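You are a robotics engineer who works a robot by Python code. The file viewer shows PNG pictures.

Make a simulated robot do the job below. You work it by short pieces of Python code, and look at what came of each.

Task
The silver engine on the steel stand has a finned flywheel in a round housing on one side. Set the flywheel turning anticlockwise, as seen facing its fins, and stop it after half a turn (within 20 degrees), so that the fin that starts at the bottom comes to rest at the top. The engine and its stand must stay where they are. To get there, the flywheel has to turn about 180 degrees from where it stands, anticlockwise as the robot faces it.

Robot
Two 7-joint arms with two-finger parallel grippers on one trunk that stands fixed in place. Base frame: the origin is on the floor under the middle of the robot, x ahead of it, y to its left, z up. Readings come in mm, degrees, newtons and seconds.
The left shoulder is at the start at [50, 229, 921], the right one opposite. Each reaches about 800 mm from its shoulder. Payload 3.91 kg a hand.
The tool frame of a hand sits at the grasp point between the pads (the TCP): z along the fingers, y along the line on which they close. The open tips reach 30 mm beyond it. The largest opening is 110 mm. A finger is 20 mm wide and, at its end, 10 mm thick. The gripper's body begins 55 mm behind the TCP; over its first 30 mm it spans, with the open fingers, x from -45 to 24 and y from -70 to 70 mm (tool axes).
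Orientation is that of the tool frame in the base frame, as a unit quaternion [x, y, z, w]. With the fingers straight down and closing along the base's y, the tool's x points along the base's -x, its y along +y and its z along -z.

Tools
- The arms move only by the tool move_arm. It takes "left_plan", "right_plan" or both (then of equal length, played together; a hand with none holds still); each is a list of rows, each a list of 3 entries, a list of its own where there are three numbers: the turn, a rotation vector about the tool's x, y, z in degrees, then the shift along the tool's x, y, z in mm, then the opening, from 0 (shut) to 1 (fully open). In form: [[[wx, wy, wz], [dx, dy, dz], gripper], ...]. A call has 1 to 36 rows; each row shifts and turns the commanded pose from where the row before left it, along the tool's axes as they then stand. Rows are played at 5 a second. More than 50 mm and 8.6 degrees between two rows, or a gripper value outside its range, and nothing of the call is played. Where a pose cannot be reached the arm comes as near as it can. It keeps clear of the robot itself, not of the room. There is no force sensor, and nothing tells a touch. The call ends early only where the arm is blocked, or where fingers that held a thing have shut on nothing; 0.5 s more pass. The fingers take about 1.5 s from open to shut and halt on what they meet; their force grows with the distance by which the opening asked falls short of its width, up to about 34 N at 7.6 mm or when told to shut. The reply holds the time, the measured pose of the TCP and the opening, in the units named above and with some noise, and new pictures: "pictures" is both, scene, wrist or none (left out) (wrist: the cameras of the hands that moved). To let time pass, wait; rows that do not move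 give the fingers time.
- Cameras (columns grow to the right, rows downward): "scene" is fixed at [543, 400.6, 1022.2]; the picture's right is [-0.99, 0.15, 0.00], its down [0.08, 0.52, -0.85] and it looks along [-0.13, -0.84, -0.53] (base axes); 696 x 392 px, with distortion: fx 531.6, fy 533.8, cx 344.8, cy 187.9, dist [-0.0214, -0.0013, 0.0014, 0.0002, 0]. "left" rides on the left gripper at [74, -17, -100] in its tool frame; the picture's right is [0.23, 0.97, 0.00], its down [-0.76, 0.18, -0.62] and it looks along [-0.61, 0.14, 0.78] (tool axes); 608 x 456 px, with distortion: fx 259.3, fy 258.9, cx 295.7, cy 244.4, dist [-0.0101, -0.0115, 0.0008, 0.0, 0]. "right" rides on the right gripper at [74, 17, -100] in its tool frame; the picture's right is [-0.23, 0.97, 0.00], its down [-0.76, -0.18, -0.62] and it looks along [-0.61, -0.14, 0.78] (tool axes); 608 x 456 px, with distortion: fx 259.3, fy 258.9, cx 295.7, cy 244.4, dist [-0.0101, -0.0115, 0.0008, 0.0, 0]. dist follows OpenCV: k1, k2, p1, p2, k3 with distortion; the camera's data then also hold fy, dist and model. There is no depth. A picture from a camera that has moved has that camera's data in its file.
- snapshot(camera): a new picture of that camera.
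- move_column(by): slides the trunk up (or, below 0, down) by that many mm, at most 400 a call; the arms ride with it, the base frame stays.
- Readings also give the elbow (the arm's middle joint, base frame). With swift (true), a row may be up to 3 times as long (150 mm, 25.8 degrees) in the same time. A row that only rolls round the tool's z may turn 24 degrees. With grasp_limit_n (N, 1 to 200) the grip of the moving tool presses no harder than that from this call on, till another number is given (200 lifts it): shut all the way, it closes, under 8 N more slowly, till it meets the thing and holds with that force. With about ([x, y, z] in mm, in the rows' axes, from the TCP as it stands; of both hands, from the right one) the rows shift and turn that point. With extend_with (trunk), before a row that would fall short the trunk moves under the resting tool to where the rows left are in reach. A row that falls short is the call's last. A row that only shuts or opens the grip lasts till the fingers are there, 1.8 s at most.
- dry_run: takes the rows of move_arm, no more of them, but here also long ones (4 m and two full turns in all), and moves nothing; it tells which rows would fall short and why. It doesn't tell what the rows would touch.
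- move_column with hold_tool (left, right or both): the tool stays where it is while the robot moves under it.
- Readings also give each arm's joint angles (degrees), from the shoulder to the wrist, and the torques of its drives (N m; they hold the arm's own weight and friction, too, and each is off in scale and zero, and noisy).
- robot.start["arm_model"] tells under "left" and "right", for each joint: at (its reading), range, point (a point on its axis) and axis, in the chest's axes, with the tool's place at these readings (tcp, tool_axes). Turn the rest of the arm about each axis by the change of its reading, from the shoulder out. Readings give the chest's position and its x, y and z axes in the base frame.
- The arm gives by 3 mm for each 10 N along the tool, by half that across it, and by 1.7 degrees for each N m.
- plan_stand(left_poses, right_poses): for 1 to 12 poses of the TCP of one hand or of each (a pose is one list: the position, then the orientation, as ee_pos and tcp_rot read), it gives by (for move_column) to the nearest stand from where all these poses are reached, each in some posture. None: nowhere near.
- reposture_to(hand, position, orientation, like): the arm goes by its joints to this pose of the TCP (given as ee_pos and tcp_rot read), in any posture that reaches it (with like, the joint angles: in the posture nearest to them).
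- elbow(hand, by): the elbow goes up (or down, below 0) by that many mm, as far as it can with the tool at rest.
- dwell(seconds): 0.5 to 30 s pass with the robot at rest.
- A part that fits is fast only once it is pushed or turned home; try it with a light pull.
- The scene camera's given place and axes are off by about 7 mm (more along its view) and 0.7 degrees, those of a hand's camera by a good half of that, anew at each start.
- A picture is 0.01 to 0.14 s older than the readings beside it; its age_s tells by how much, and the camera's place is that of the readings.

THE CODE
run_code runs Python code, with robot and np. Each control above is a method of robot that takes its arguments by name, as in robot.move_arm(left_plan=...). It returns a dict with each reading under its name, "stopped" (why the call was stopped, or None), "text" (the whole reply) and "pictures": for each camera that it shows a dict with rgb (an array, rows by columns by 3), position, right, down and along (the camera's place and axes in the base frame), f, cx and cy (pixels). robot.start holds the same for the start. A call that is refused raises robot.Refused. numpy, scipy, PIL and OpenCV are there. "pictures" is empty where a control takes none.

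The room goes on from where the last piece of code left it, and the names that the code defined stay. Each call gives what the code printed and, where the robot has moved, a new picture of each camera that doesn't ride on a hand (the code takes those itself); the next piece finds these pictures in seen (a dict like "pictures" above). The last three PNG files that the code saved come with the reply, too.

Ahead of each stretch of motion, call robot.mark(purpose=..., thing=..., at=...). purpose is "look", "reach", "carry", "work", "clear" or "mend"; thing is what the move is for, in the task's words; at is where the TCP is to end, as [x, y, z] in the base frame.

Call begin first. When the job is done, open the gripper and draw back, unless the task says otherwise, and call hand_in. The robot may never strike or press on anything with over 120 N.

Request:
begin()

```text
The code runs in /workdir/runs/start0.
time_s: 0.0
left_ee_pos: [411.5, 59.2, 739.8]
left_tcp_rot: [0.0, 1.0, 0.0, 0.0]
left_width: 109.8
left_joint angles: [65.7, 20.3, -60.0, 105.8, 72.0, -115.2, 75.4]
left_joint torques: [11.15, -0.52, 4.74, 1.52, 0.03, 0.05, -0.02]
left_elbow: [324.4, 320.4, 810.3]
right_ee_pos: [392.7, -356.6, 717.9]
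right_tcp_rot: [0.0, 1.0, 0.0, 0.0]
right_width: 109.8
right_joint angles: [33.9, 62.5, -23.6, 113.9, 73.7, -110.7, 34.4]
right_joint torques: [7.53, 6.74, 4.29, 3.2, -0.16, 0.1, -0.1]
right_elbow: [149.5, -500.8, 808.1]
trunk travel left (down, up): [-141.0, 362.0]
chest position: [-0.1, -1.6, 920.8]
chest axes: [[1.0, 0.0002, 0.0], [-0.0002, 1.0, 0.0], [0.0, 0.0, 1.0]]
at 0 s; pictures: scene
```

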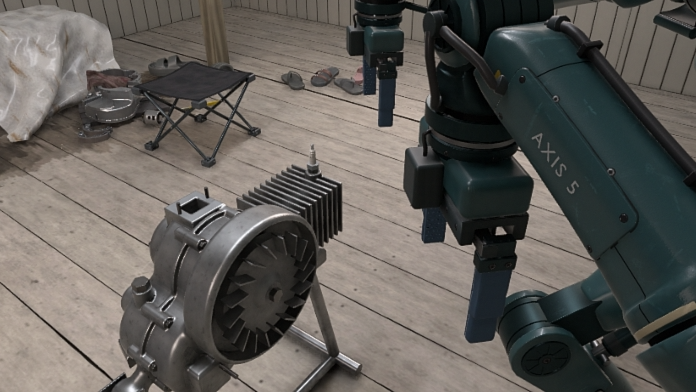

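```python
from PIL import Image
import cv2
print(robot.start.keys())
P={}
for c in ['scene','left','right']:
    r=robot.snapshot(camera=c)
    p=r['pictures'][c]
    P[c]=p
    print(c,{k:v for k,v in p.items() if k!='rgb'})
    im=Image.fromarray(p['rgb']); im=im.resize((im.width*2,im.height*2),Image.LANCZOS); im.save(c+'0.png')
print(robot.start['arm_model'])
```

```text
dict_keys(['stopped', 'text', 'time_s', 'left_ee_pos', 'left_tcp_rot', 'left_width', 'left_joint angles', 'left_joint torques', 'left_elbow', 'right_ee_pos', 'right_tcp_rot', 'right_width', 'right_joint angles', 'right_joint torques', 'right_elbow', 'trunk travel left (down, up)', 'chest position', 'chest axes', 'pictures', 'arm_model'])
scene {'position': array([ 543. ,  400.6, 1022.2]), 'right': array([-0.9885,  0.1511,  0.    ]), 'down': array([ 0.0796,  0.5207, -0.85  ]), 'along': array([-0.1284, -0.8403, -0.5267]), 'f': 531.6, 'cx': 344.8, 'cy': 187.9, 'fy': 533.8, 'dist': array([-0.0214, -0.0013,  0.0014,  0.0002,  0.    ]), 'model': 'radial', 'age_s': 0.025}
left {'position': array([339.3,  42.7, 840.3]), 'right': array([-2.277e-01,  9.738e-01, -3.000e-04]), 'down': array([0.7608, 0.178 , 0.624 ]), 'along': array([ 0.6077,  0.1418, -0.7814]), 'f': 259.3, 'cx': 295.7, 'cy': 244.4, 'fy': 258.9, 'dist': array([-0.0101, -0.0115,  0.0008,  0.    ,  0.    ]), 'model': 'radial', 'age_s': 0.036}
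right {'position': array([ 318.5, -339.6,  818.1]), 'right': array([ 2.263e-01,  9.741e-01, -1.000e-04]), 'down': array([ 0.7621, -0.177 ,  0.6227]), 'along': array([ 0.6065, -0.1409, -0.7825]), 'f': 259.3, 'cx': 295.7, 'cy': 244.4, 'fy': 258.9, 'dist': array([-0.0101, -0.0115,  0.0008,  0.    ,  0.    ]), 'model': 'radial', 'age_s': 0.032}
{'left': {'at': [65.72, 20.33, -59.96, 105.84, 71.97, -115.17, 75.39], 'range': [[-66.0, 170.0], [-23.0, 147.0], [-147.0, 147.0], [2.0, 144.0], [-164.0, 164.0], [-115.0, 115.0], [-172.0, 172.0]], 'point': [[50.0, 164.6, 0.0], [50.0, 229.0, 0.0], [129.5, 261.3, -35.9], [324.6, 320.5, -112.9], [365.6, 238.7, -77.7], [412.2, 60.0, 9.1], [412.2, 60.0, -45.9]], 'axis': [[0.0, -1.0, 0.0], [0.4112, 0.0, 0.9116], [-0.8548, -0.3475, 0.3856], [-0.1974, -0.4694, -0.8607], [-0.2284, 0.8758, -0.4252], [-0.9676, -0.2524, -0.0001], [0.0, 0.0, 1.0]], 'slides': [False, False, False, False, False, False, False], 'tcp': [412.2, 60.0, -180.9], 'tool_axes': [[-1.0, -0.0002, 0.0], [-0.0002, 1.0, 0.0], [0.0, 0.0, -1.0]]}, 'right': {'at': [33.94, 62.53, -23.59, 113.94, 73.72, -110.74, 34.36], 'range': [[-66.0, 170.0], [-23.0, 147.0], [-147.0, 147.0], [2.0, 144.0], [-164.0, 164.0], [-115.0, 115.0], [-172.0, 172.0]], 'point': [[50.0, -164.6, 0.0], [50.0, -229.0, 0.0], [74.0, -311.5, -35.6], [149.0, -500.4, -114.3], [235.6, -464.3, -85.6], [393.0, -356.5, -13.4], [393.0, -356.5, -68.4]], 'axis': [[0.0, -1.0, 0.0], [-0.8296, 0.0, -0.5584], [0.2576, -0.8873, -0.3827], [-0.122, -0.4227, 0.898], [0.7716, 0.5287, 0.3537], [0.5651, -0.825, 0.0006], [0.0, -0.0007, -1.0]], 'slides': [False, False, False, False, False, False, False], 'tcp': [393.0, -356.6, -203.4], 'tool_axes': [[-1.0, -0.0008, 0.0], [-0.0008, 1.0, -0.0007], [0.0, -0.0007, -1.0]]}}
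at 0 s; pictures: scene0.png, left0.png, right0.png
```

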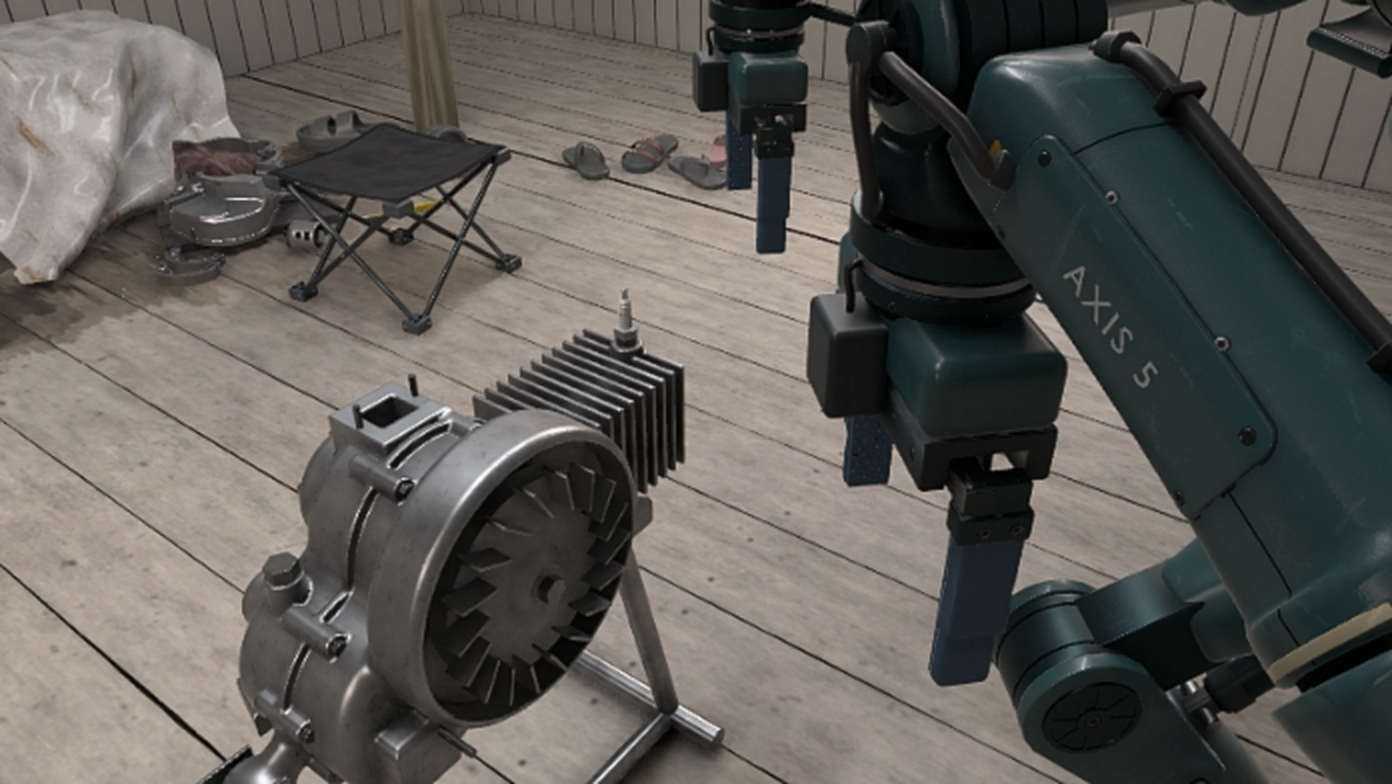

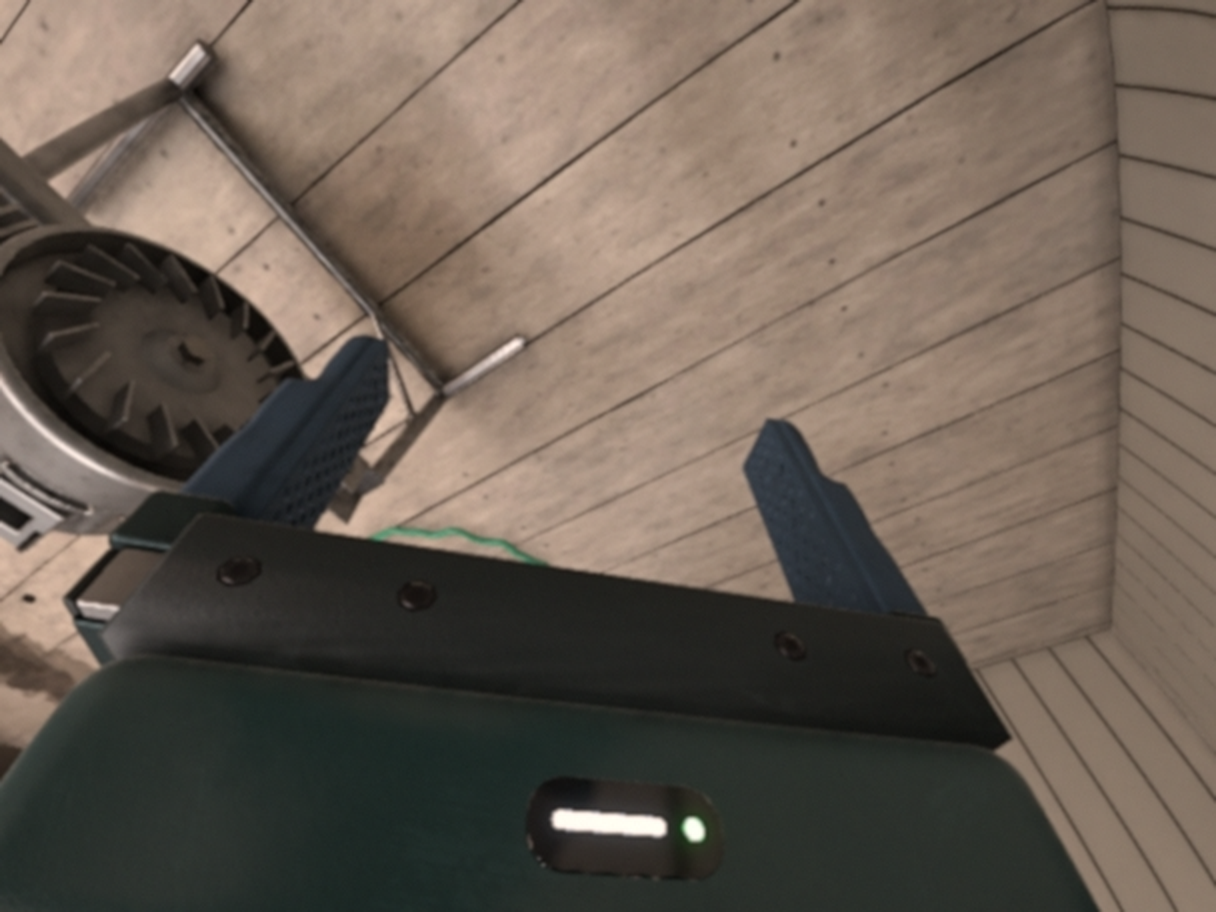

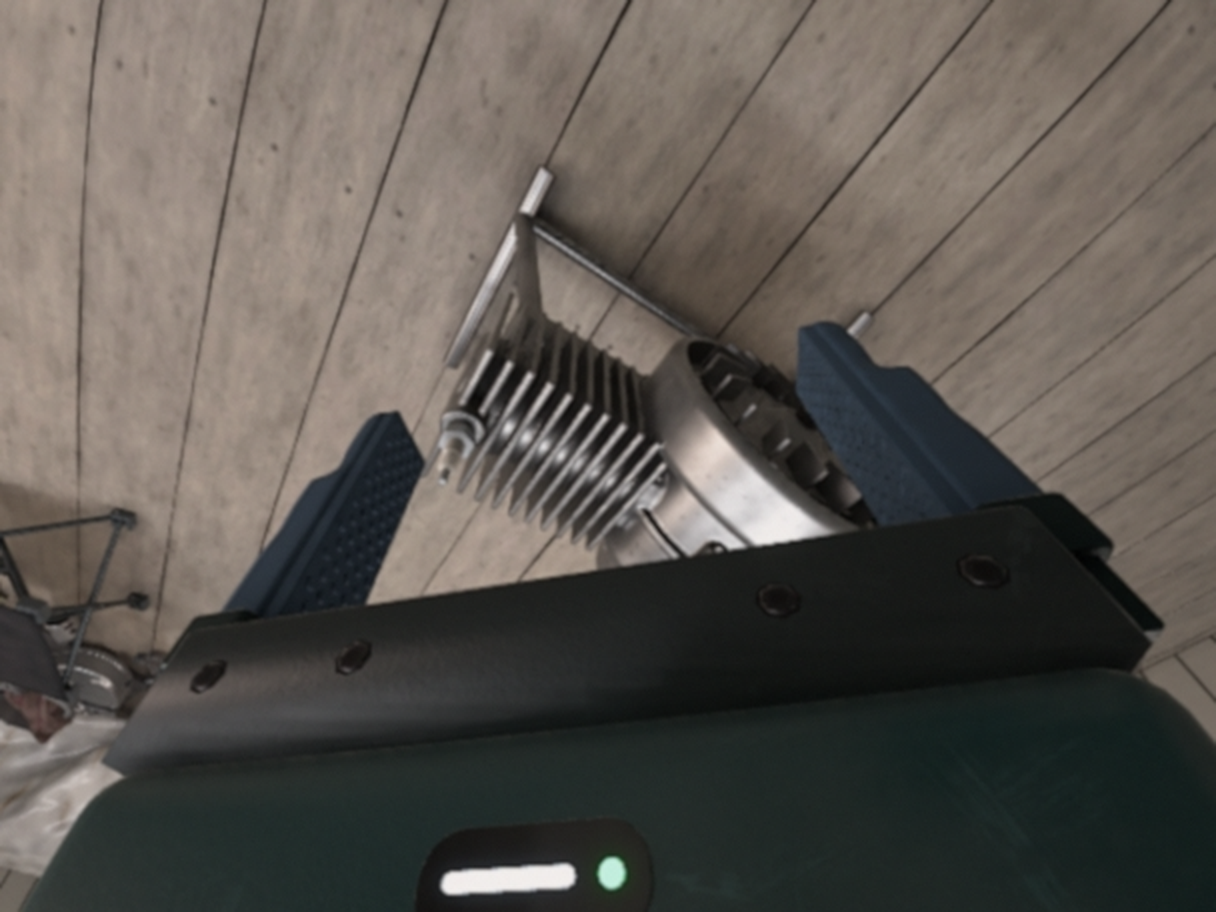

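```python
def avg(c,n=8):
    ps=[robot.snapshot(camera=c)['pictures'][c] for i in range(n)]
    p=dict(ps[0]); p['rgb']=np.mean([q['rgb'].astype(float) for q in ps],0)
    for k in ['position','right','down','along']: p[k]=np.mean([q[k] for q in ps],0)
    return p
for c in P: P[c]=avg(c)
def crop(p,box,s,name,g=0.7,grid=20,pts=None):
    x0,y0,x1,y1=box
    a=(255*(np.clip(p['rgb'][y0:y1,x0:x1],0,255)/255.)**g).astype(np.uint8)
    a=cv2.resize(a,None,fx=s,fy=s,interpolation=cv2.INTER_CUBIC)
    if grid:
        for x in range((x0//grid+1)*grid,x1,grid):
            X=int((x-x0+.5)*s); cv2.line(a,(X,0),(X,10),(255,255,0),1); cv2.putText(a,str(x),(X-12,22),0,.4,(255,255,0),1)
        for y in range((y0//grid+1)*grid,y1,grid):
            Y=int((y-y0+.5)*s); cv2.line(a,(0,Y),(10,Y),(255,255,0),1); cv2.putText(a,str(y),(12,Y+4),0,.4,(255,255,0),1)
    if pts is not None:
        for q in pts:
            cv2.circle(a,(int((q[0]-x0+.5)*s),int((q[1]-y0+.5)*s)),2,(255,0,0) if len(q)<3 else q[2],-1)
    Image.fromarray(a).save(name)
crop(P['scene'],(170,190,340,380),6,'a.png')
crop(P['left'],(0,100,180,280),6,'b.png')
crop(P['right'],(290,150,450,300),6,'c.png')
```

```text
at 0 s; pictures: a.png, b.png, c.png
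```

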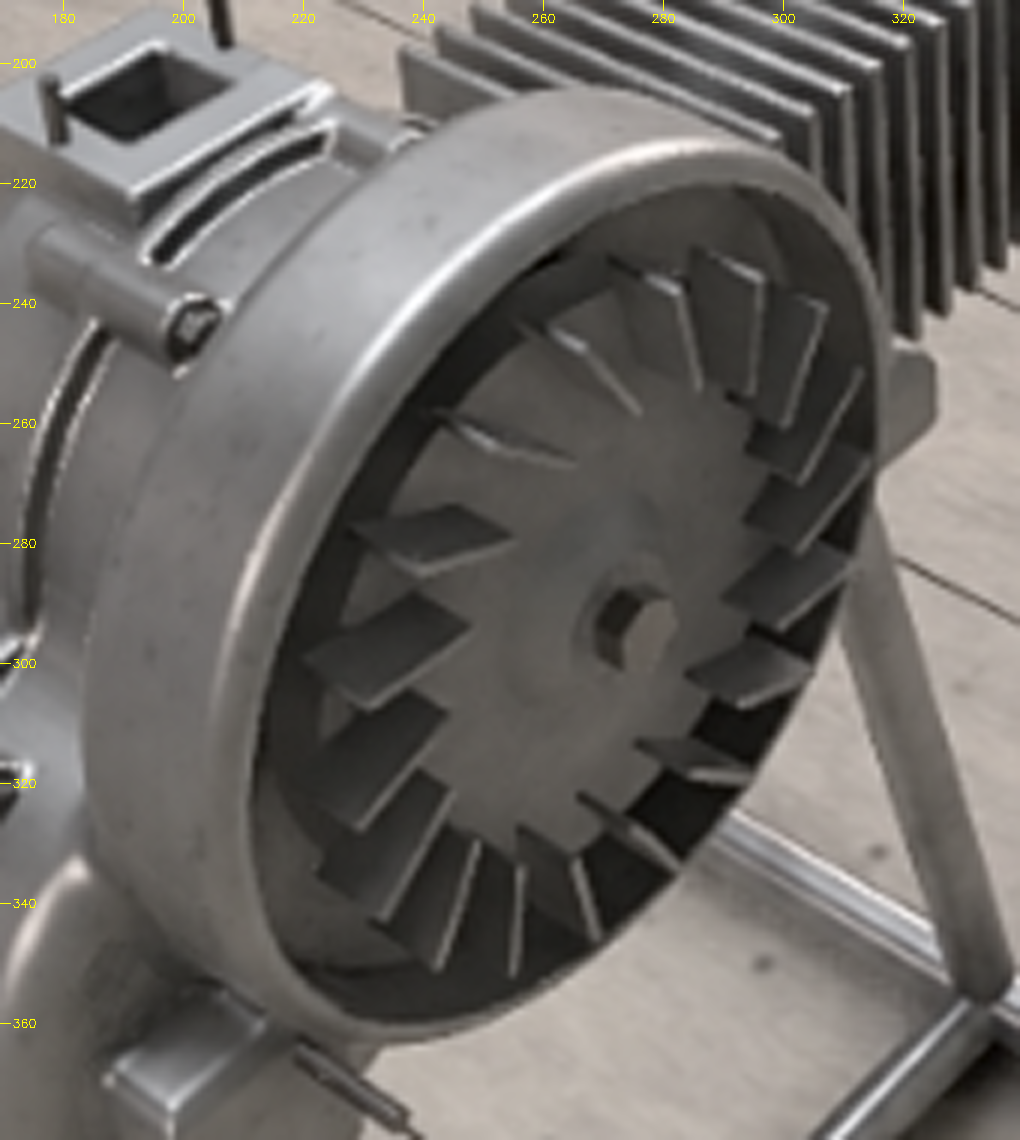

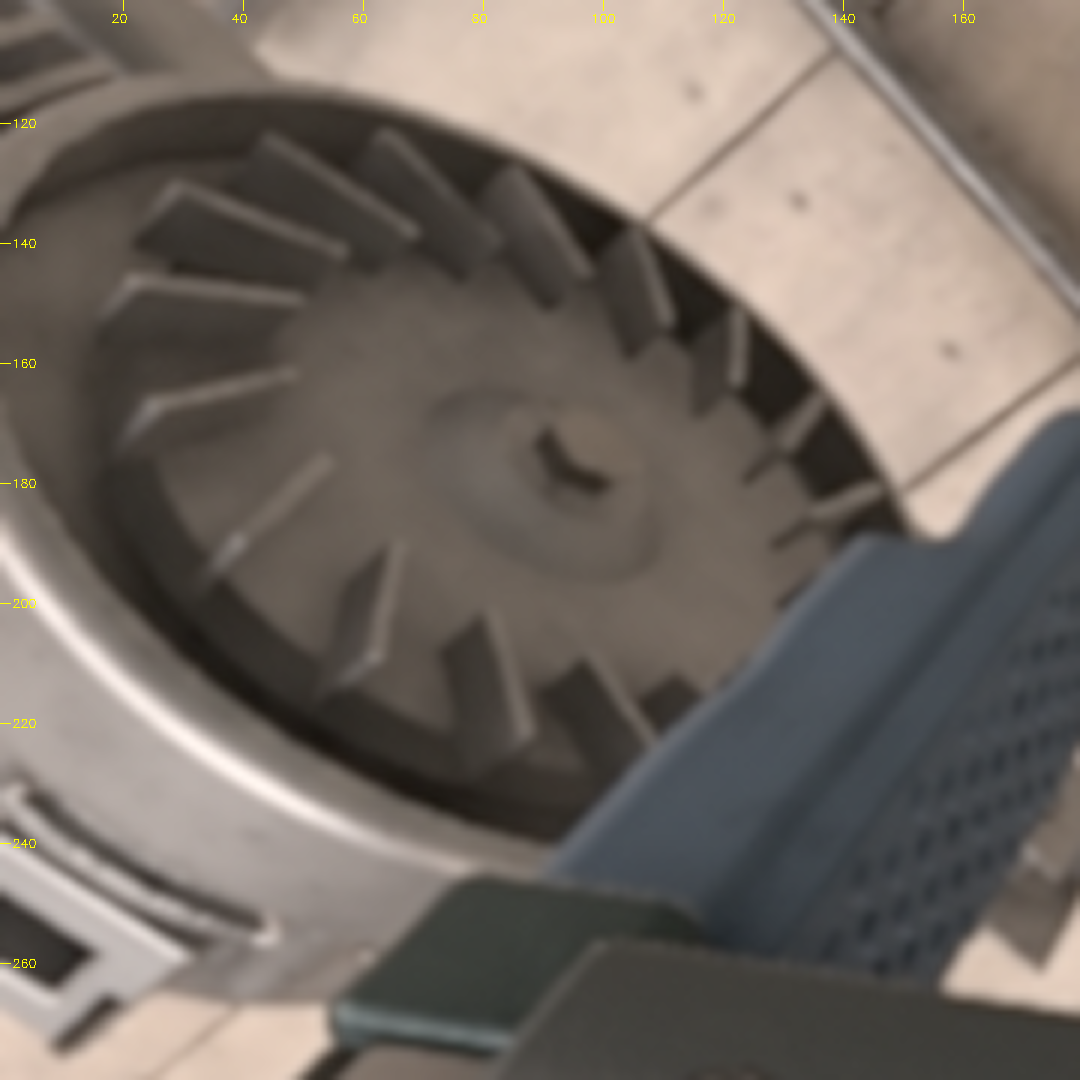

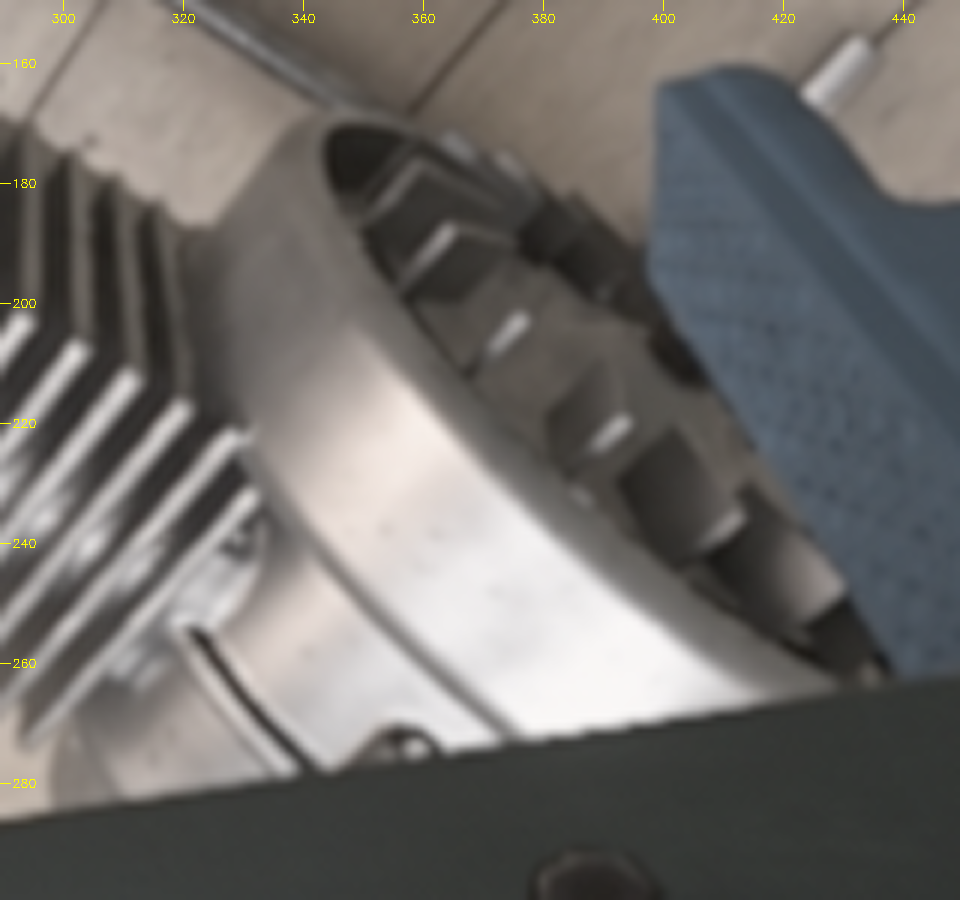

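```python
from scipy.optimize import least_squares
from scipy.spatial.transform import Rotation as R
def camR(p):
    M=np.array([p['right'],p['down'],p['along']]); u,s,vt=np.linalg.svd(M); return u@vt
def K(p): return np.array([[p['f'],0,p['cx']],[0,p['fy'],p['cy']],[0,0,1]])
def proj(p,X,d=None):
    X=np.atleast_2d(X); Rm=camR(p); pos=p['position']
    Y=(X-pos)@Rm.T
    if d is not None: Y=R.from_rotvec(np.radians(d[3:])).apply(Y-d[:3])
    return cv2.projectPoints(Y.astype(float),np.zeros(3),np.zeros(3),K(p),np.array(p['dist'],float))[0][:,0]
def ray(p,uv):
    n=cv2.undistortPoints(np.array([[uv]],float),K(p),np.array(p['dist'],float))[0,0]
    d=camR(p).T@np.array([n[0],n[1],1]); return p['position'],d/np.linalg.norm(d)
def tri(obs):
    A=np.zeros((3,3));b=np.zeros(3);rs=[ray(p,uv) for p,uv in obs]
    for o,d in rs:
        M=np.eye(3)-np.outer(d,d);A+=M;b+=M@o
    X=np.linalg.solve(A,b); return X,[np.linalg.norm(np.cross(X-o,d)) for o,d in rs]
S=lambda q:np.array(q)/6.+[170-.5,190-.5]
L=lambda q:np.array(q)/6.+[0-.5,100-.5]
Rr=lambda q:np.array(q)/6.+[290-.5,150-.5]
print('nut',tri([(P['scene'],S((650,635))),(P['left'],L((585,445)))]))
print('plug',tri([(P['scene'],(625/2,291/2)),(P['right'],(443/2,480/2))]))
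print('foot',tri([(P['scene'],(720/2,737/2)),(P['right'],(546/2,170/2)),(P['left'],(204/2,47/2))]))
sin_=S([(640,413),(700,388),(752,397),(787,425),(803,482),(797,550),(778,628),(740,706),(690,775),(632,825),(575,860),(520,866),(477,842),(452,790),(447,714),(470,628),(513,538),(575,463)])
sout=S([(582,345),(680,288),(762,275),(825,303),(862,370),(872,460),(852,565),(812,672),(752,778),(680,868),(597,940),(514,975),(438,968),(382,920),(360,828),(370,708),(420,574),(492,445)])
lin=L([(490,612),(398,545),(330,460),(297,373),(303,300),(347,250),(417,235),(500,242),(590,275),(670,325),(738,385),(782,447),(812,517)])
lout=L([(527,738),(375,660),(235,545),(152,408),(133,283),(180,187),(270,138),(388,133),(517,168),(637,230),(742,312),(822,400),(880,490)])
def frame(yaw,pit):
    # a: into the wheel ; u: right as facing ; v: up
    a=np.array([np.cos(yaw)*np.cos(pit),np.sin(yaw)*np.cos(pit),np.sin(pit)])
    u=np.cross(a,[0,0,1]);u/=np.linalg.norm(u);v=np.cross(u,a);return a,u,v
def wp(C,F,r,th,dep=0):
    a,u,v=F; th=np.radians(np.atleast_1d(th))
    return C+r*(np.cos(th)[:,None]*u+np.sin(th)[:,None]*v)+dep*a
def res(x,k):
    C=x[:3];F=frame(*np.radians(x[3:5]));ph,ri,ro,sk,dh=x[5:10]
    ds=x[10:16];dl=x[16:22]
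    t=ph-20*np.arange(18);t2=ph-20*(np.arange(13)+k)
    return np.r_[(proj(P['scene'],wp(C,F,ri,t),ds)-sin_).ravel()/.4,(proj(P['scene'],wp(C,F,ro,t+sk,dh),ds)-sout).ravel()/.4,
      (proj(P['left'],wp(C,F,ri,t2),dl)-lin).ravel()/.4,(proj(P['left'],wp(C,F,ro,t2+sk,dh),dl)-lout).ravel()/.4,
      ds/[4,4,6,.4,.4,.4],dl/[2.5,2.5,3.5,.25,.25,.25]]
X0=tri([(P['scene'],S((650,635))),(P['left'],L((585,445)))])[0]
out=[]
for k in range(-6,3):
    s=least_squares(res,np.r_[X0,-30,0,70,45,70,15,0,np.zeros(12)],args=(k,))
    out.append((s.cost,k,s.x)); print(k,round(s.cost,1),s.x[:10].round(1))
best=min(out,key=lambda q:q[0]);print(best[2].round(2))
```

```text
nut (array([ 555.82592725, -206.65551051,  469.85902171]), [np.float64(7.499514680296143), np.float64(7.499514680296215)])
plug (array([ 473.11245096, -461.98426211,  580.51916736]), [np.float64(3.4616793449105416), np.float64(3.461679344910323)])
foot (array([ 394.83052348, -417.26063392,   27.798139  ]), [np.float64(14.857555893976345), np.float64(1.6213246494844251), np.float64(13.466127809644204)])
-6 22498.0 [ 2.770e+02  2.195e+02  1.052e+03 -4.580e+01  2.000e-01  1.110e+01
 -2.600e+01 -3.770e+01  1.160e+01 -1.000e-01]
-5 15968.7 [ 4.048e+02  8.800e+01  8.357e+02 -4.640e+01 -1.000e-01  2.690e+01
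  0.000e+00  0.000e+00  1.160e+01  0.000e+00]
-4 10117.0 [ 3.974e+02  9.630e+01  8.508e+02 -4.610e+01 -1.000e-01  4.100e+01
  0.000e+00  0.000e+00  1.160e+01  0.000e+00]
-3 5172.4 [ 5.697e+02 -1.895e+02  4.463e+02 -4.830e+01  2.000e-01  5.780e+01
  5.690e+01  8.260e+01  1.160e+01  4.000e-01]
-2 1248.6 [ 6.140e+02 -2.922e+02  3.407e+02 -4.640e+01  7.000e-01  7.090e+01
  7.710e+01  1.119e+02  1.160e+01  4.000e-01]
-1 49.6 [ 5.729e+02 -2.264e+02  4.520e+02 -4.490e+01  3.000e-01  8.320e+01
  6.530e+01  9.490e+01  1.160e+01  2.000e-01]
0 1182.7 [ 5.154e+02 -1.358e+02  5.959e+02 -4.460e+01  0.000e+00  9.610e+01
  4.750e+01  6.910e+01  1.170e+01  2.000e-01]
1 4132.9 [ 4.749e+02 -6.990e+01  6.996e+02 -4.470e+01  1.000e-01  1.097e+02
  3.410e+01  4.970e+01  1.170e+01  1.000e-01]
2 8727.1 [ 4.510e+02 -2.580e+01  7.652e+02 -4.470e+01  4.000e-01  1.237e+02
  2.520e+01  3.670e+01  1.180e+01  1.000e-01]
[ 5.7286e+02 -2.2643e+02  4.5204e+02 -4.4880e+01  2.9000e-01  8.3150e+01
  6.5310e+01  9.4940e+01  1.1650e+01  2.3000e-01 -1.1860e+01  1.7300e+00
  1.1330e+01 -1.8000e-01  4.2000e-01 -1.4000e-01  2.9400e+00 -1.9700e+00
 -7.1300e+00  1.0000e-01 -2.3000e-01  1.1000e-01]
at 0 s; pictures: none, as the robot has not moved
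```

```python
xb=best[2];C=xb[:3].copy();F=frame(*np.radians(xb[3:5]));ds=xb[10:16];dl=xb[16:22]
crop(P['scene'],(245,265,300,320),18,'a.png',grid=5,g=.6)
# depth along axis of the nut face, fin foot
for dep in [-10,-5,0,5,10,15,20,25,30]:
    print(dep,proj(P['scene'],C+dep*F[0],ds).round(1),proj(P['left'],C+dep*F[0],dl).round(1), ((proj(P['scene'],wp(C,F,xb[6],xb[5]-20*7,dep),ds)-[169.5,189.5])*6).round())
def toolR(F,phi):
    # phi: direction of tool x as seen facing the wheel (0 right, 90 up)
    a,u,v=F;x=np.cos(np.radians(phi))*u+np.sin(np.radians(phi))*v
    return R.from_matrix(np.c_[x,np.cross(a,x),a])
for hand in ['left','right']:
  for p0 in [-90,0,90,180]:
    poses=[list(C-100*F[0])+list(toolR(F,p0).as_quat())]+[list(C-20*F[0])+list(toolR(F,p0+k).as_quat()) for k in range(0,181,45)]
    try:
        r=robot.plan_stand(**{hand+'_poses':[[float(v) for v in q] for q in poses]});print(hand,p0,r['text'])
    except robot.Refused as e: print(e)
```

```text
-10 [[280.4 296.8]] [[101.2 172.1]] [[768. 720.]]
-5 [[277.9 295.4]] [[ 99.3 173.7]] [[754. 712.]]
0 [[275.5 294.1]] [[ 97.5 175.3]] [[740. 704.]]
5 [[273.1 292.7]] [[ 95.7 176.8]] [[726. 696.]]
10 [[270.7 291.4]] [[ 93.9 178.4]] [[713. 689.]]
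15 [[268.3 290.1]] [[ 92.1 179.9]] [[699. 681.]]
20 [[266.  288.7]] [[ 90.4 181.4]] [[685. 673.]]
25 [[263.6 287.4]] [[ 88.6 183. ]] [[672. 666.]]
30 [[261.3 286.1]] [[ 86.9 184.5]] [[658. 658.]]
left -90 by: None
left 0 by: None
left 90 by: None
left 180 by: None
right -90 by: None
right 0 by: None
right 90 by: None
right 180 by: None
at 0 s; pictures: scene, a.png
```

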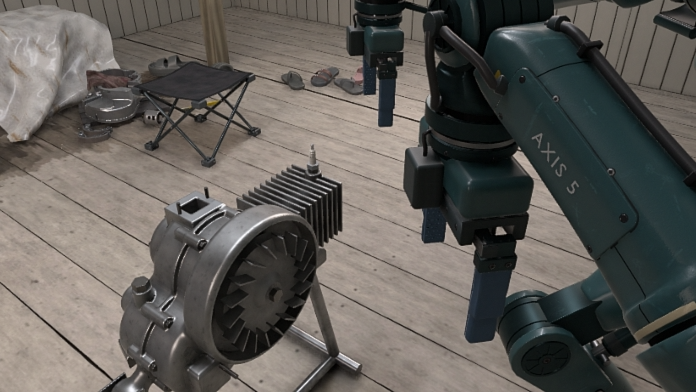

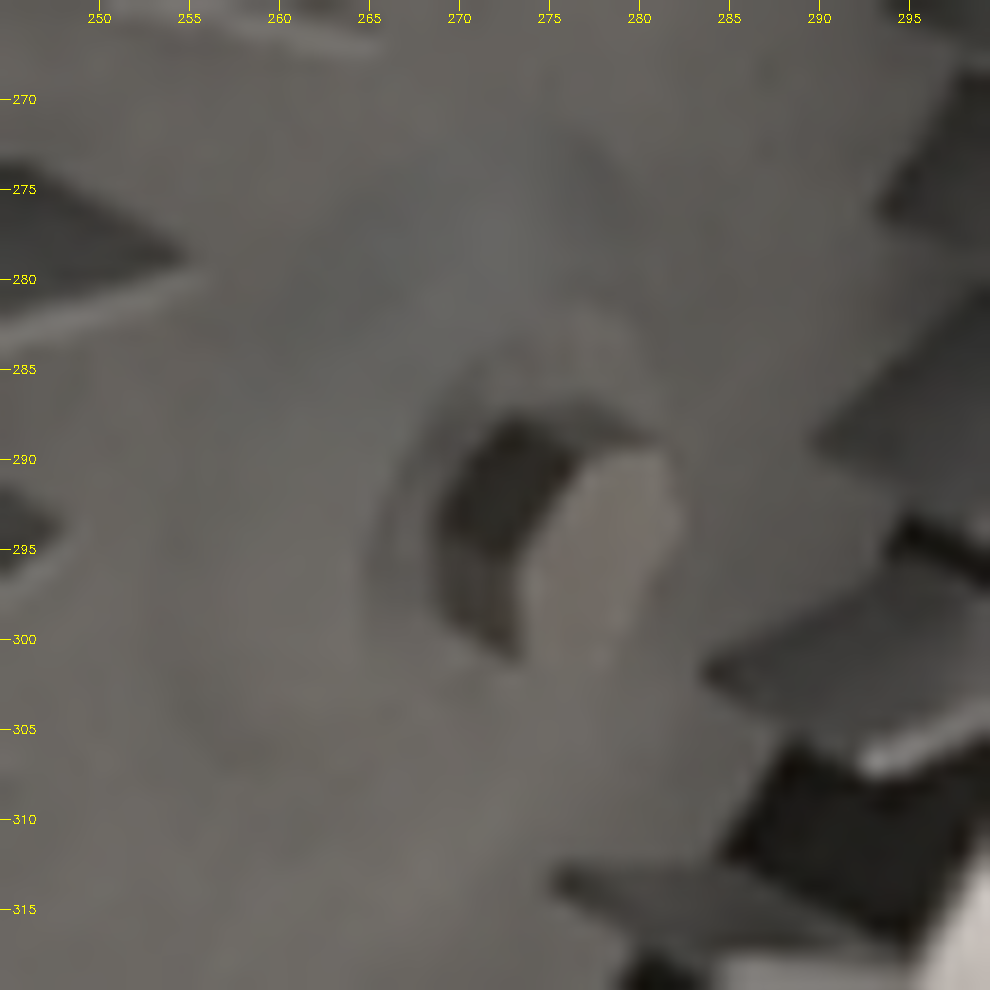

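```python
import time
def ps(hand,poses):
    return robot.plan_stand(**{hand+'_poses':[[float(v) for v in list(p)+list(r.as_quat())] for p,r in poses]})['text']
t=time.time()
for hand in ['left','right']:
  for d in [27,60,100]:
    print(hand,d,[(p0,ps(hand,[(C-d*F[0],toolR(F,p0))])) for p0 in [-90,0,90,180]],round(time.time()-t))
def row(p0,r0,p1,r1,g):
    return [[float(v) for v in np.degrees((r0.inv()*r1).as_rotvec())],[float(v) for v in r0.inv().apply(p1-p0)],float(g)]
st=robot.start
for hand in ['left','right']:
    p0=np.array(st[hand+'_ee_pos']);r0=R.from_quat(st[hand+'_tcp_rot'])
    print(robot.dry_run(**{hand+'_plan':[row(p0,r0,C-27*F[0],toolR(F,-90),.4)]})['text'])
```

```text
left 27 [(-90, 'by: None'), (0, 'by: None'), (90, 'by: None'), (180, 'by: None')] 1
left 60 [(-90, 'by: None'), (0, 'by: None'), (90, 'by: -100.0'), (180, 'by: -100.0')] 1
left 100 [(-90, 'by: None'), (0, 'by: None'), (90, 'by: -100.0'), (180, 'by: -100.0')] 2
right 27 [(-90, 'by: None'), (0, 'by: -100.0'), (90, 'by: -100.0'), (180, 'by: None')] 2
right 60 [(-90, 'by: None'), (0, 'by: -100.0'), (90, 'by: -100.0'), (180, 'by: None')] 3
right 100 [(-90, 'by: None'), (0, 'by: -100.0'), (90, 'by: -100.0'), (180, 'by: None')] 4
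left hand would fall short: row 1 (row 1: joint 7 at its end (1 is at the shoulder); short by 43.0 mm and 10.0 degrees; the last pose is in reach with the trunk moved by -100.0 mm; with extend_with the robot looks for a place from which the rows are in reach)
right hand would fall short: row 1 (row 1: the arm is stretched; short by 5.0 mm and 1.0 degrees; the last pose is in reach with the trunk moved by -100.0 mm; with extend_with the robot looks for a place from which the rows are in reach)
at 0 s; pictures: scene
```

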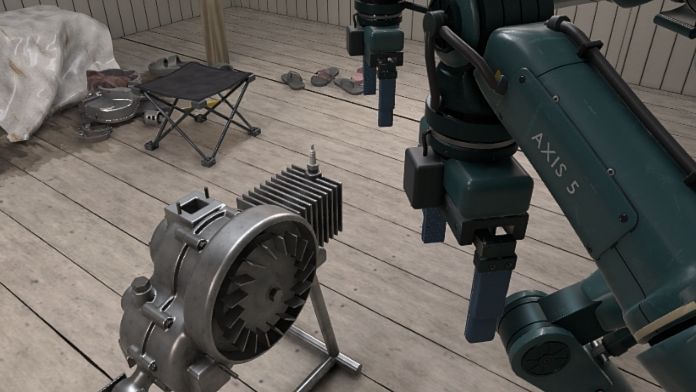

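```python
AM=st['arm_model']
def fk(hand,q,chest):
    m=AM[hand];Rt=R.identity();t=np.zeros(3);pts=[]
    for i in range(7):
        p=np.array(m['point'][i]);ax=np.array(m['axis'][i]);ax/=np.linalg.norm(ax)
        pts.append(Rt.apply(p)+t+chest)
        Ri=R.from_rotvec(ax*np.radians(q[i]-m['at'][i]));ti=p-Ri.apply(p)
        t=Rt.apply(ti)+t;Rt=Rt*Ri
    return Rt.apply(m['tcp'])+t+chest,Rt*R.from_matrix(np.array(m['tool_axes']).T),np.array(pts)
def ik(hand,p,r,q0,chest,w=.02,lim7=True):
    rg=np.array(AM[hand]['range']).copy()
    if not lim7: rg[6]=[-720,720]
    q0=np.clip(q0,rg[:,0]+.01,rg[:,1]-.01)
    def f(q):
        P_,R_,_=fk(hand,q,chest);return np.r_[P_-p,3*np.degrees((R_.inv()*r).as_rotvec()),w*(q-q0)]
    s=least_squares(f,q0,bounds=(rg[:,0],rg[:,1]));return s.x,np.linalg.norm(s.fun[:6])
from scipy.spatial.transform import Slerp
np.set_printoptions(suppress=True,linewidth=200)
for hand in ['left','right']:
  for dz in [-80,-110,-140]:
    ch=np.array([0,-1.6,920.8+dz]);q=np.array(st[hand+'_joint angles'])
    p0,r0,_=fk(hand,q,ch);p1=C-100*F[0];r1=toolR(F,-90)
    sl=Slerp([0,1],R.concatenate([r0,r1]))
    for s_ in np.linspace(0,1,12): q,e=ik(hand,p0+(p1-p0)*s_,sl(s_),q,ch,lim7=False)
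    print(hand,dz,'pre',q.round(),round(e,1),fk(hand,q,ch)[2][[3,5]].round().tolist())
    q,e=ik(hand,C-27*F[0],r1,q,ch,lim7=False);print('   grasp',q.round(),round(e,1),fk(hand,q,ch)[2][[3,5]].round().tolist())
    q2=q.copy();q2[6]+=10;print('   j7+10 -> roll',np.degrees((fk(hand,q,ch)[1].inv()*fk(hand,q2,ch)[1]).as_rotvec()).round())
```

```text
left -80 pre [ 41.   0. -94.  54. -91. -36. 146.] 0.0 [[253.0, 209.0, 607.0], [367.0, -22.0, 451.0]]
   grasp [  44.  -23.  -94.   13. -115.  -36.  177.] 3.8 [[242.0, 88.0, 640.0], [417.0, -72.0, 455.0]]
   j7+10 -> roll [  0.  -0. -10.]
left -110 pre [ 41.   4. -89.  63. -87. -32. 136.] 0.0 [[253.0, 227.0, 575.0], [367.0, -22.0, 451.0]]
   grasp [ 48. -14. -97.  33. -95. -33. 160.] 0.0 [[267.0, 131.0, 611.0], [419.0, -73.0, 451.0]]
   j7+10 -> roll [  0.  -0. -10.]
left -140 pre [ 40.   6. -84.  70. -79. -28. 125.] 0.0 [[251.0, 239.0, 544.0], [367.0, -22.0, 451.0]]
   grasp [ 48.  -9. -90.  45. -89. -28. 146.] 0.0 [[275.0, 158.0, 579.0], [419.0, -73.0, 451.0]]
   j7+10 -> roll [  0.  -0. -10.]
right -80 pre [  29.    6.  -72.   62.  -54. -101.  111.] 0.0 [[208.0, -245.0, 574.0], [367.0, -22.0, 451.0]]
   grasp [ 34.   9. -69.  55. -51. -92. 114.] 0.0 [[228.0, -261.0, 588.0], [419.0, -73.0, 451.0]]
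   j7+10 -> roll [ 0.  0. 10.]
right -110 pre [  31.    9.  -73.   70.  -53. -104.  106.] 0.0 [[214.0, -261.0, 549.0], [367.0, -22.0, 451.0]]
   grasp [ 35.  13. -70.  64. -49. -95. 109.] 0.0 [[231.0, -279.0, 563.0], [419.0, -73.0, 451.0]]
   j7+10 -> roll [ 0.  0. 10.]
right -140 pre [  33.   12.  -74.   77.  -51. -107.  102.] 0.0 [[222.0, -274.0, 526.0], [367.0, -22.0, 451.0]]
   grasp [ 36.  15. -70.  71. -48. -98. 105.] 0.0 [[236.0, -295.0, 541.0], [419.0, -73.0, 451.0]]
   j7+10 -> roll [ 0. -0. 10.]
at 0 s; pictures: none, as the robot has not moved
```

```python
def rayd(p,uv,d):
    n=cv2.undistortPoints(np.array([[uv]],float),K(p),np.array(p['dist'],float))[0,0]
    Rm=camR(p);v=Rm.T@R.from_rotvec(np.radians(d[3:])).inv().apply([n[0],n[1],1]);return p['position']+Rm.T@d[:3],v/np.linalg.norm(v)
def onplane(p,uv,d,dep,C,F):
    o,v=rayd(p,uv,d);t=(dep-(o-C)@F[0])/(v@F[0]);X=o+t*v-C;x,y=X@F[1],X@F[2];return np.array([x,y,np.hypot(x,y),np.degrees(np.arctan2(y,x))]).round(1)
for q in [(583,457),(662,447),(683,522),(525,665),(520,560)]:
    print(onplane(P['scene'],np.array(q)/18+[244.5,264.5],ds,-4.5,C,F))
for dep in [0,5,10]:
  print(dep,[onplane(P['scene'],S(q),ds,dep,C,F)[2:] for q in [(720,183),(878,430),(400,1020),(252,800),(400,410),(700,845)]])
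p0=np.array(st['right_ee_pos']);r0=R.from_quat(st['right_tcp_rot']);up=np.array([0,0,100])
for ph in [-110,-90,-60,-30]:
    pre=C-110*F[0]+up;r1=toolR(F,ph)
    rows=[row(p0,r0,pre,r1,.45),[[0,0,0],[0,0,83],.45]]+[[[0,0,-20],[0,0,0],.2]]*9+[[[0,0,0],[0,0,-90],.45]]
    print(ph,robot.dry_run(right_plan=rows)['text'])
```

```text
[-0.6 11.5 11.5 93.1]
[ 8.7  5.7 10.4 33.5]
[ 10.4  -4.1  11.1 -21.5]
[  -9.5   -5.3   10.9 -151. ]
[ -8.9   6.1  10.8 145.5]
0 [array([121.4,  69.8]), array([97.6, -0.3]), array([ 109.5, -146.6]), array([127.5, 161.9]), array([130.8, 119.8]), array([ 93. , -80.1])]
5 [array([118.7,  66.6]), array([103.7,  -3.8]), array([ 110.5, -142.5]), array([122.6, 164. ]), array([124.4, 119.4]), array([101.1, -78. ])]
10 [array([116.3,  63.2]), array([110.1,  -6.9]), array([ 112.1, -138.5]), array([117.8, 166.3]), array([118. , 118.9]), array([109.4, -76.3])]
-110 every row is in reach
-90 every row is in reach
-60 every row is in reach
-30 every row is in reach
at 0 s; pictures: scene
```

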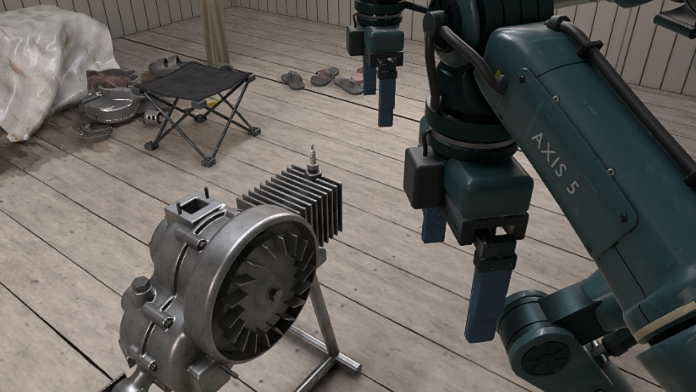

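```python
P0=dict(P);C0=C.copy();F0=F
F=frame(np.radians(xb[3]),0)
pre=C-90*F[0];r1=toolR(F,-88)
robot.mark(purpose='reach',thing='flywheel (its centre nut)',at=[float(v) for v in (C-27*F[0]).round()])
rd=robot.move_column(by=-100);print(rd['text'])
def cur(rd): return np.array(rd['right_ee_pos']),R.from_quat(rd['right_tcp_rot'])
p0,r0=cur(rd)
N=20;sl=Slerp([0,1],R.concatenate([r0,r1]))
ctrl=(p0+pre)/2-50*F[0]
ss=[(lambda t:t*t*(3-2*t))(i/N) for i in range(N+1)]
path=[((1-s)**2*p0+2*s*(1-s)*ctrl+s*s*pre,sl(s),1-.6*s) for s in ss]
rows=[row(path[i][0],path[i][1],path[i+1][0],path[i+1][1],path[i+1][2]) for i in range(N)]
print(max(np.linalg.norm(r[0]) for r in rows),max(np.linalg.norm(r[1]) for r in rows))
Fm=np.array(F)
for p,r,g in path[::2]:
    print([(Fm@(p+r.apply([0,sg*(55*g+10),30])-C)).round().tolist() for sg in (1,-1)],(Fm@(p+r.apply([90,17,-90])-C)).round())
print(robot.dry_run(right_plan=rows+[[[0,0,0],[0,0,63],.4]]+[[[0,0,-20],[0,0,0],.2]]*9+[[[0,0,0],[0,0,-90],.45]])['text'])
```

```text
time_s: 1.8
left_ee_pos: [412.2, 59.7, 640.8]
left_tcp_rot: [0.0, 1.0, 0.0, 0.0]
left_width: 109.8
left_joint angles: [65.9, 20.3, -60.0, 105.9, 72.2, -115.2, 75.5]
left_joint torques: [10.81, 0.12, 4.43, 1.5, -0.07, 0.13, -0.13]
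left_elbow: [324.4, 319.8, 710.3]
right_ee_pos: [393.6, -357.8, 618.3]
right_tcp_rot: [0.0, 1.0, -0.001, 0.0]
right_width: 109.8
right_joint angles: [34.2, 62.7, -23.8, 113.9, 73.9, -110.7, 34.4]
right_joint torques: [7.1, 6.81, 3.84, 2.85, -0.23, 0.16, -0.14]
right_elbow: [148.2, -501.7, 707.9]
trunk travel left (down, up): [-41.0, 462.0]
chest position: [0.4, 0.9, 821.3]
chest axes: [[1.0, 0.0, 0.0], [0.0, 1.0, 0.0], [0.0, 0.0, 1.0]]
7.298146610035123 21.121562652449615
[[-80.0, 174.0, 136.0], [12.0, 266.0, 136.0]] [-110.  271.  256.]
[[-82.0, 167.0, 130.0], [7.0, 259.0, 133.0]] [-119.  265.  247.]
[[-85.0, 149.0, 116.0], [-4.0, 241.0, 123.0]] [-141.  248.  223.]
[[-88.0, 123.0, 95.0], [-19.0, 215.0, 109.0]] [-169.  221.  184.]
[[-88.0, 93.0, 74.0], [-35.0, 184.0, 91.0]] [-194.  186.  135.]
[[-85.0, 61.0, 53.0], [-48.0, 149.0, 71.0]] [-211.  144.   81.]
[[-79.0, 32.0, 36.0], [-56.0, 114.0, 51.0]] [-216.   99.   26.]
[[-73.0, 6.0, 21.0], [-61.0, 83.0, 32.0]] [-209.   56.  -22.]
[[-66.0, -14.0, 9.0], [-61.0, 56.0, 16.0]] [-197.   20.  -59.]
[[-62.0, -27.0, 2.0], [-61.0, 39.0, 5.0]] [-185.   -5.  -82.]
[[-60.0, -32.0, -1.0], [-60.0, 32.0, 1.0]] [-180.  -14.  -91.]
every row is in reach
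at 2 s; pictures: scene
```

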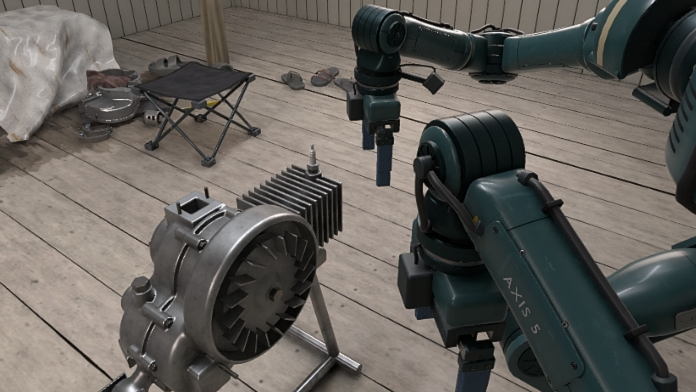

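```python
P1={c:avg(c) for c in ['scene','left','right']}
crop(P1['left'],(0,120,200,330),5,'b.png',pts=np.r_[proj(P1['left'],wp(C,F0,xb[6],xb[5]-20*np.arange(18)),dl),proj(P1['left'],wp(C,F0,xb[7],xb[5]+xb[8]-20*np.arange(18)),dl),proj(P1['left'],C-4.5*F[0],dl)])
print([ (p-190*r.apply([0,0,1])).round().tolist() for p,r,g in path[::2]])
robot.mark(purpose='reach',thing='flywheel (its centre nut)',at=[float(v) for v in (C-27*F[0]).round()])
rd=robot.move_arm(right_plan=rows);print(rd['text'])
P2={c:avg(c) for c in ['scene','left','right']}
crop(P2['right'],(0,0,608,456),2,'c.png',grid=50,pts=np.r_[proj(P2['right'],wp(C,F0,xb[6],xb[5]-20*np.arange(18))),proj(P2['right'],wp(C,F0,xb[7],xb[5]+xb[8]-20*np.arange(18))),proj(P2['right'],C-4.5*F[0])])
```

```text
[[394.0, -357.0, 808.0], [387.0, -347.0, 803.0], [371.0, -317.0, 788.0], [349.0, -274.0, 761.0], [330.0, -223.0, 720.0], [319.0, -170.0, 668.0], [319.0, -121.0, 608.0], [332.0, -81.0, 549.0], [350.0, -52.0, 499.0], [367.0, -35.0, 465.0], [374.0, -29.0, 452.0]]
time_s: 6.0
left_ee_pos: [412.3, 60.6, 640.4]
left_tcp_rot: [0.0, 1.0, 0.0, 0.0]
left_width: 109.8
left_joint angles: [65.8, 20.3, -60.1, 105.9, 72.0, -115.1, 75.5]
left_joint torques: [10.96, -0.44, 4.57, 1.81, 0.02, 0.07, -0.11]
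left_elbow: [324.6, 321.5, 709.9]
right_ee_pos: [508.6, -161.2, 452.7]
right_tcp_rot: [0.257, 0.659, -0.28, 0.649]
right_width: 44.0
right_joint angles: [32.7, 9.7, -75.6, 67.3, -49.2, -103.5, 107.3]
right_joint torques: [9.67, -0.97, 2.49, 5.64, -0.94, -0.14, -0.06]
right_elbow: [221.0, -262.6, 563.7]
right joints allow a turn about the tool's z of: [10.0, -320.0]
trunk travel left (down, up): [-41.0, 462.0]
chest position: [0.1, 0.9, 820.1]
chest axes: [[1.0, 0.0, 0.0], [0.0, 1.0, 0.0], [0.0, 0.0, 1.0]]
at 6 s; pictures: scene, b.png, c.png
```

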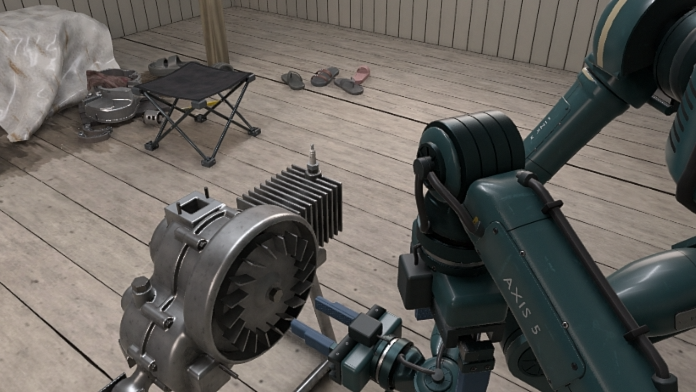

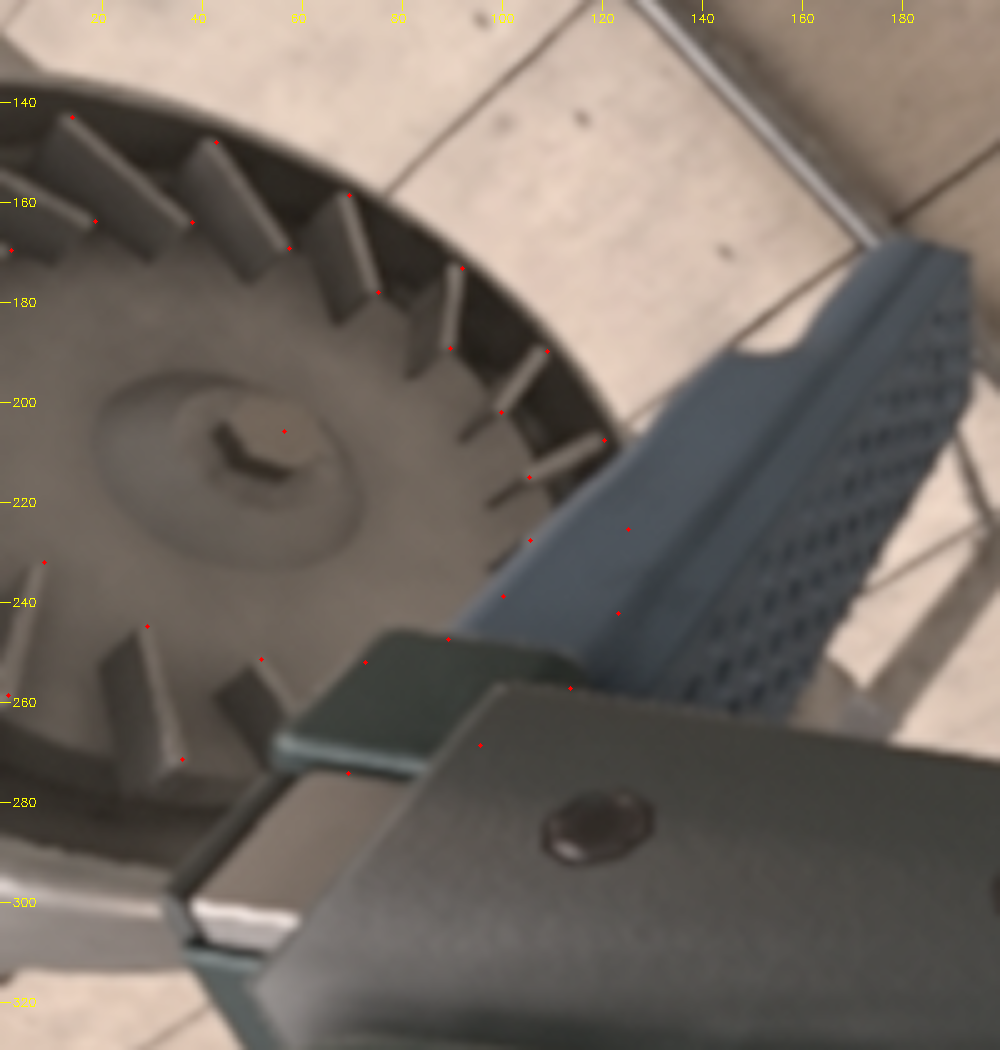

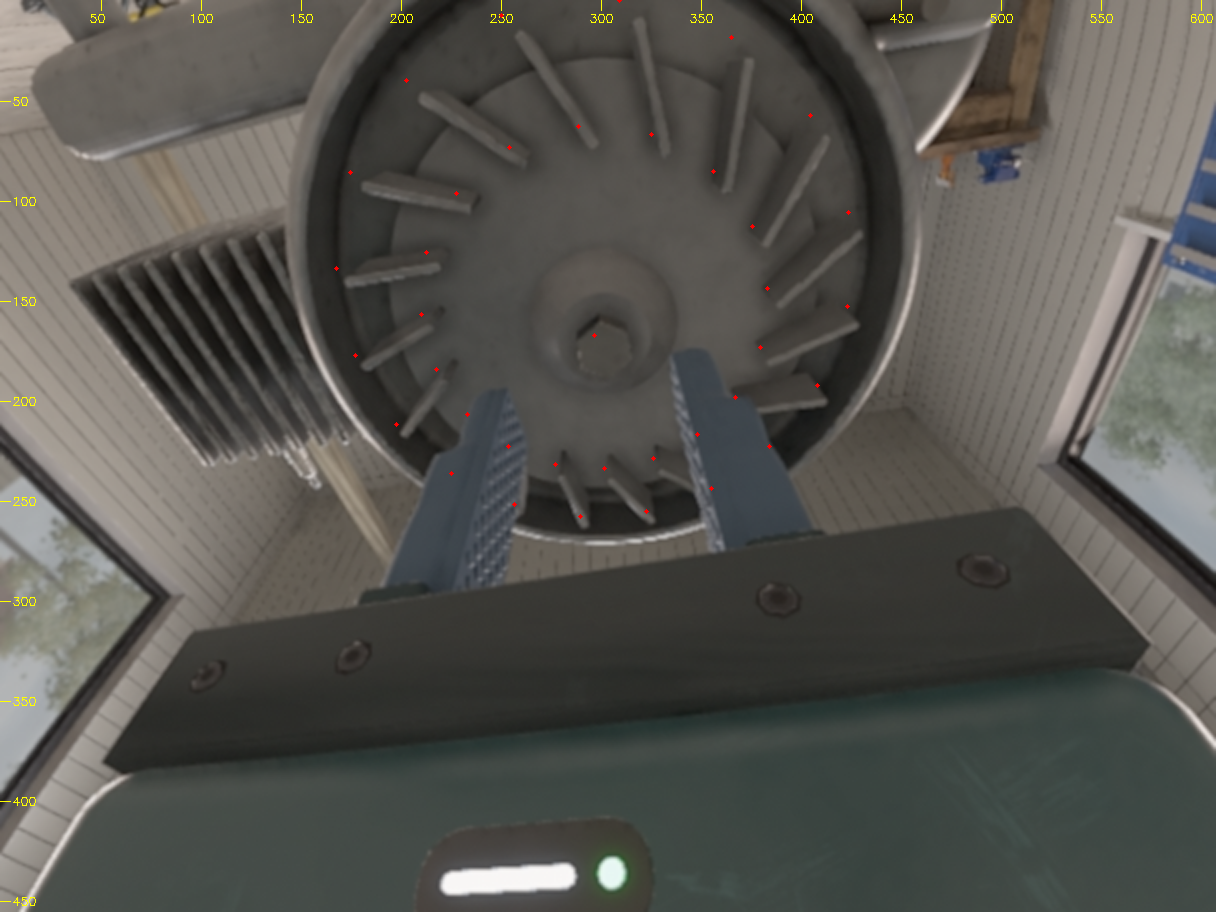

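```python
crop(P2['right'],(160,0,440,275),4,'a.png',grid=20,g=.6)
crop(P2['right'],(225,135,375,255),8,'b.png',grid=10,g=.6)
crop(P2['scene'],(260,275,380,375),10,'c.png',grid=10,g=.6)
```

```text
at 6 s; pictures: a.png, b.png, c.png
```

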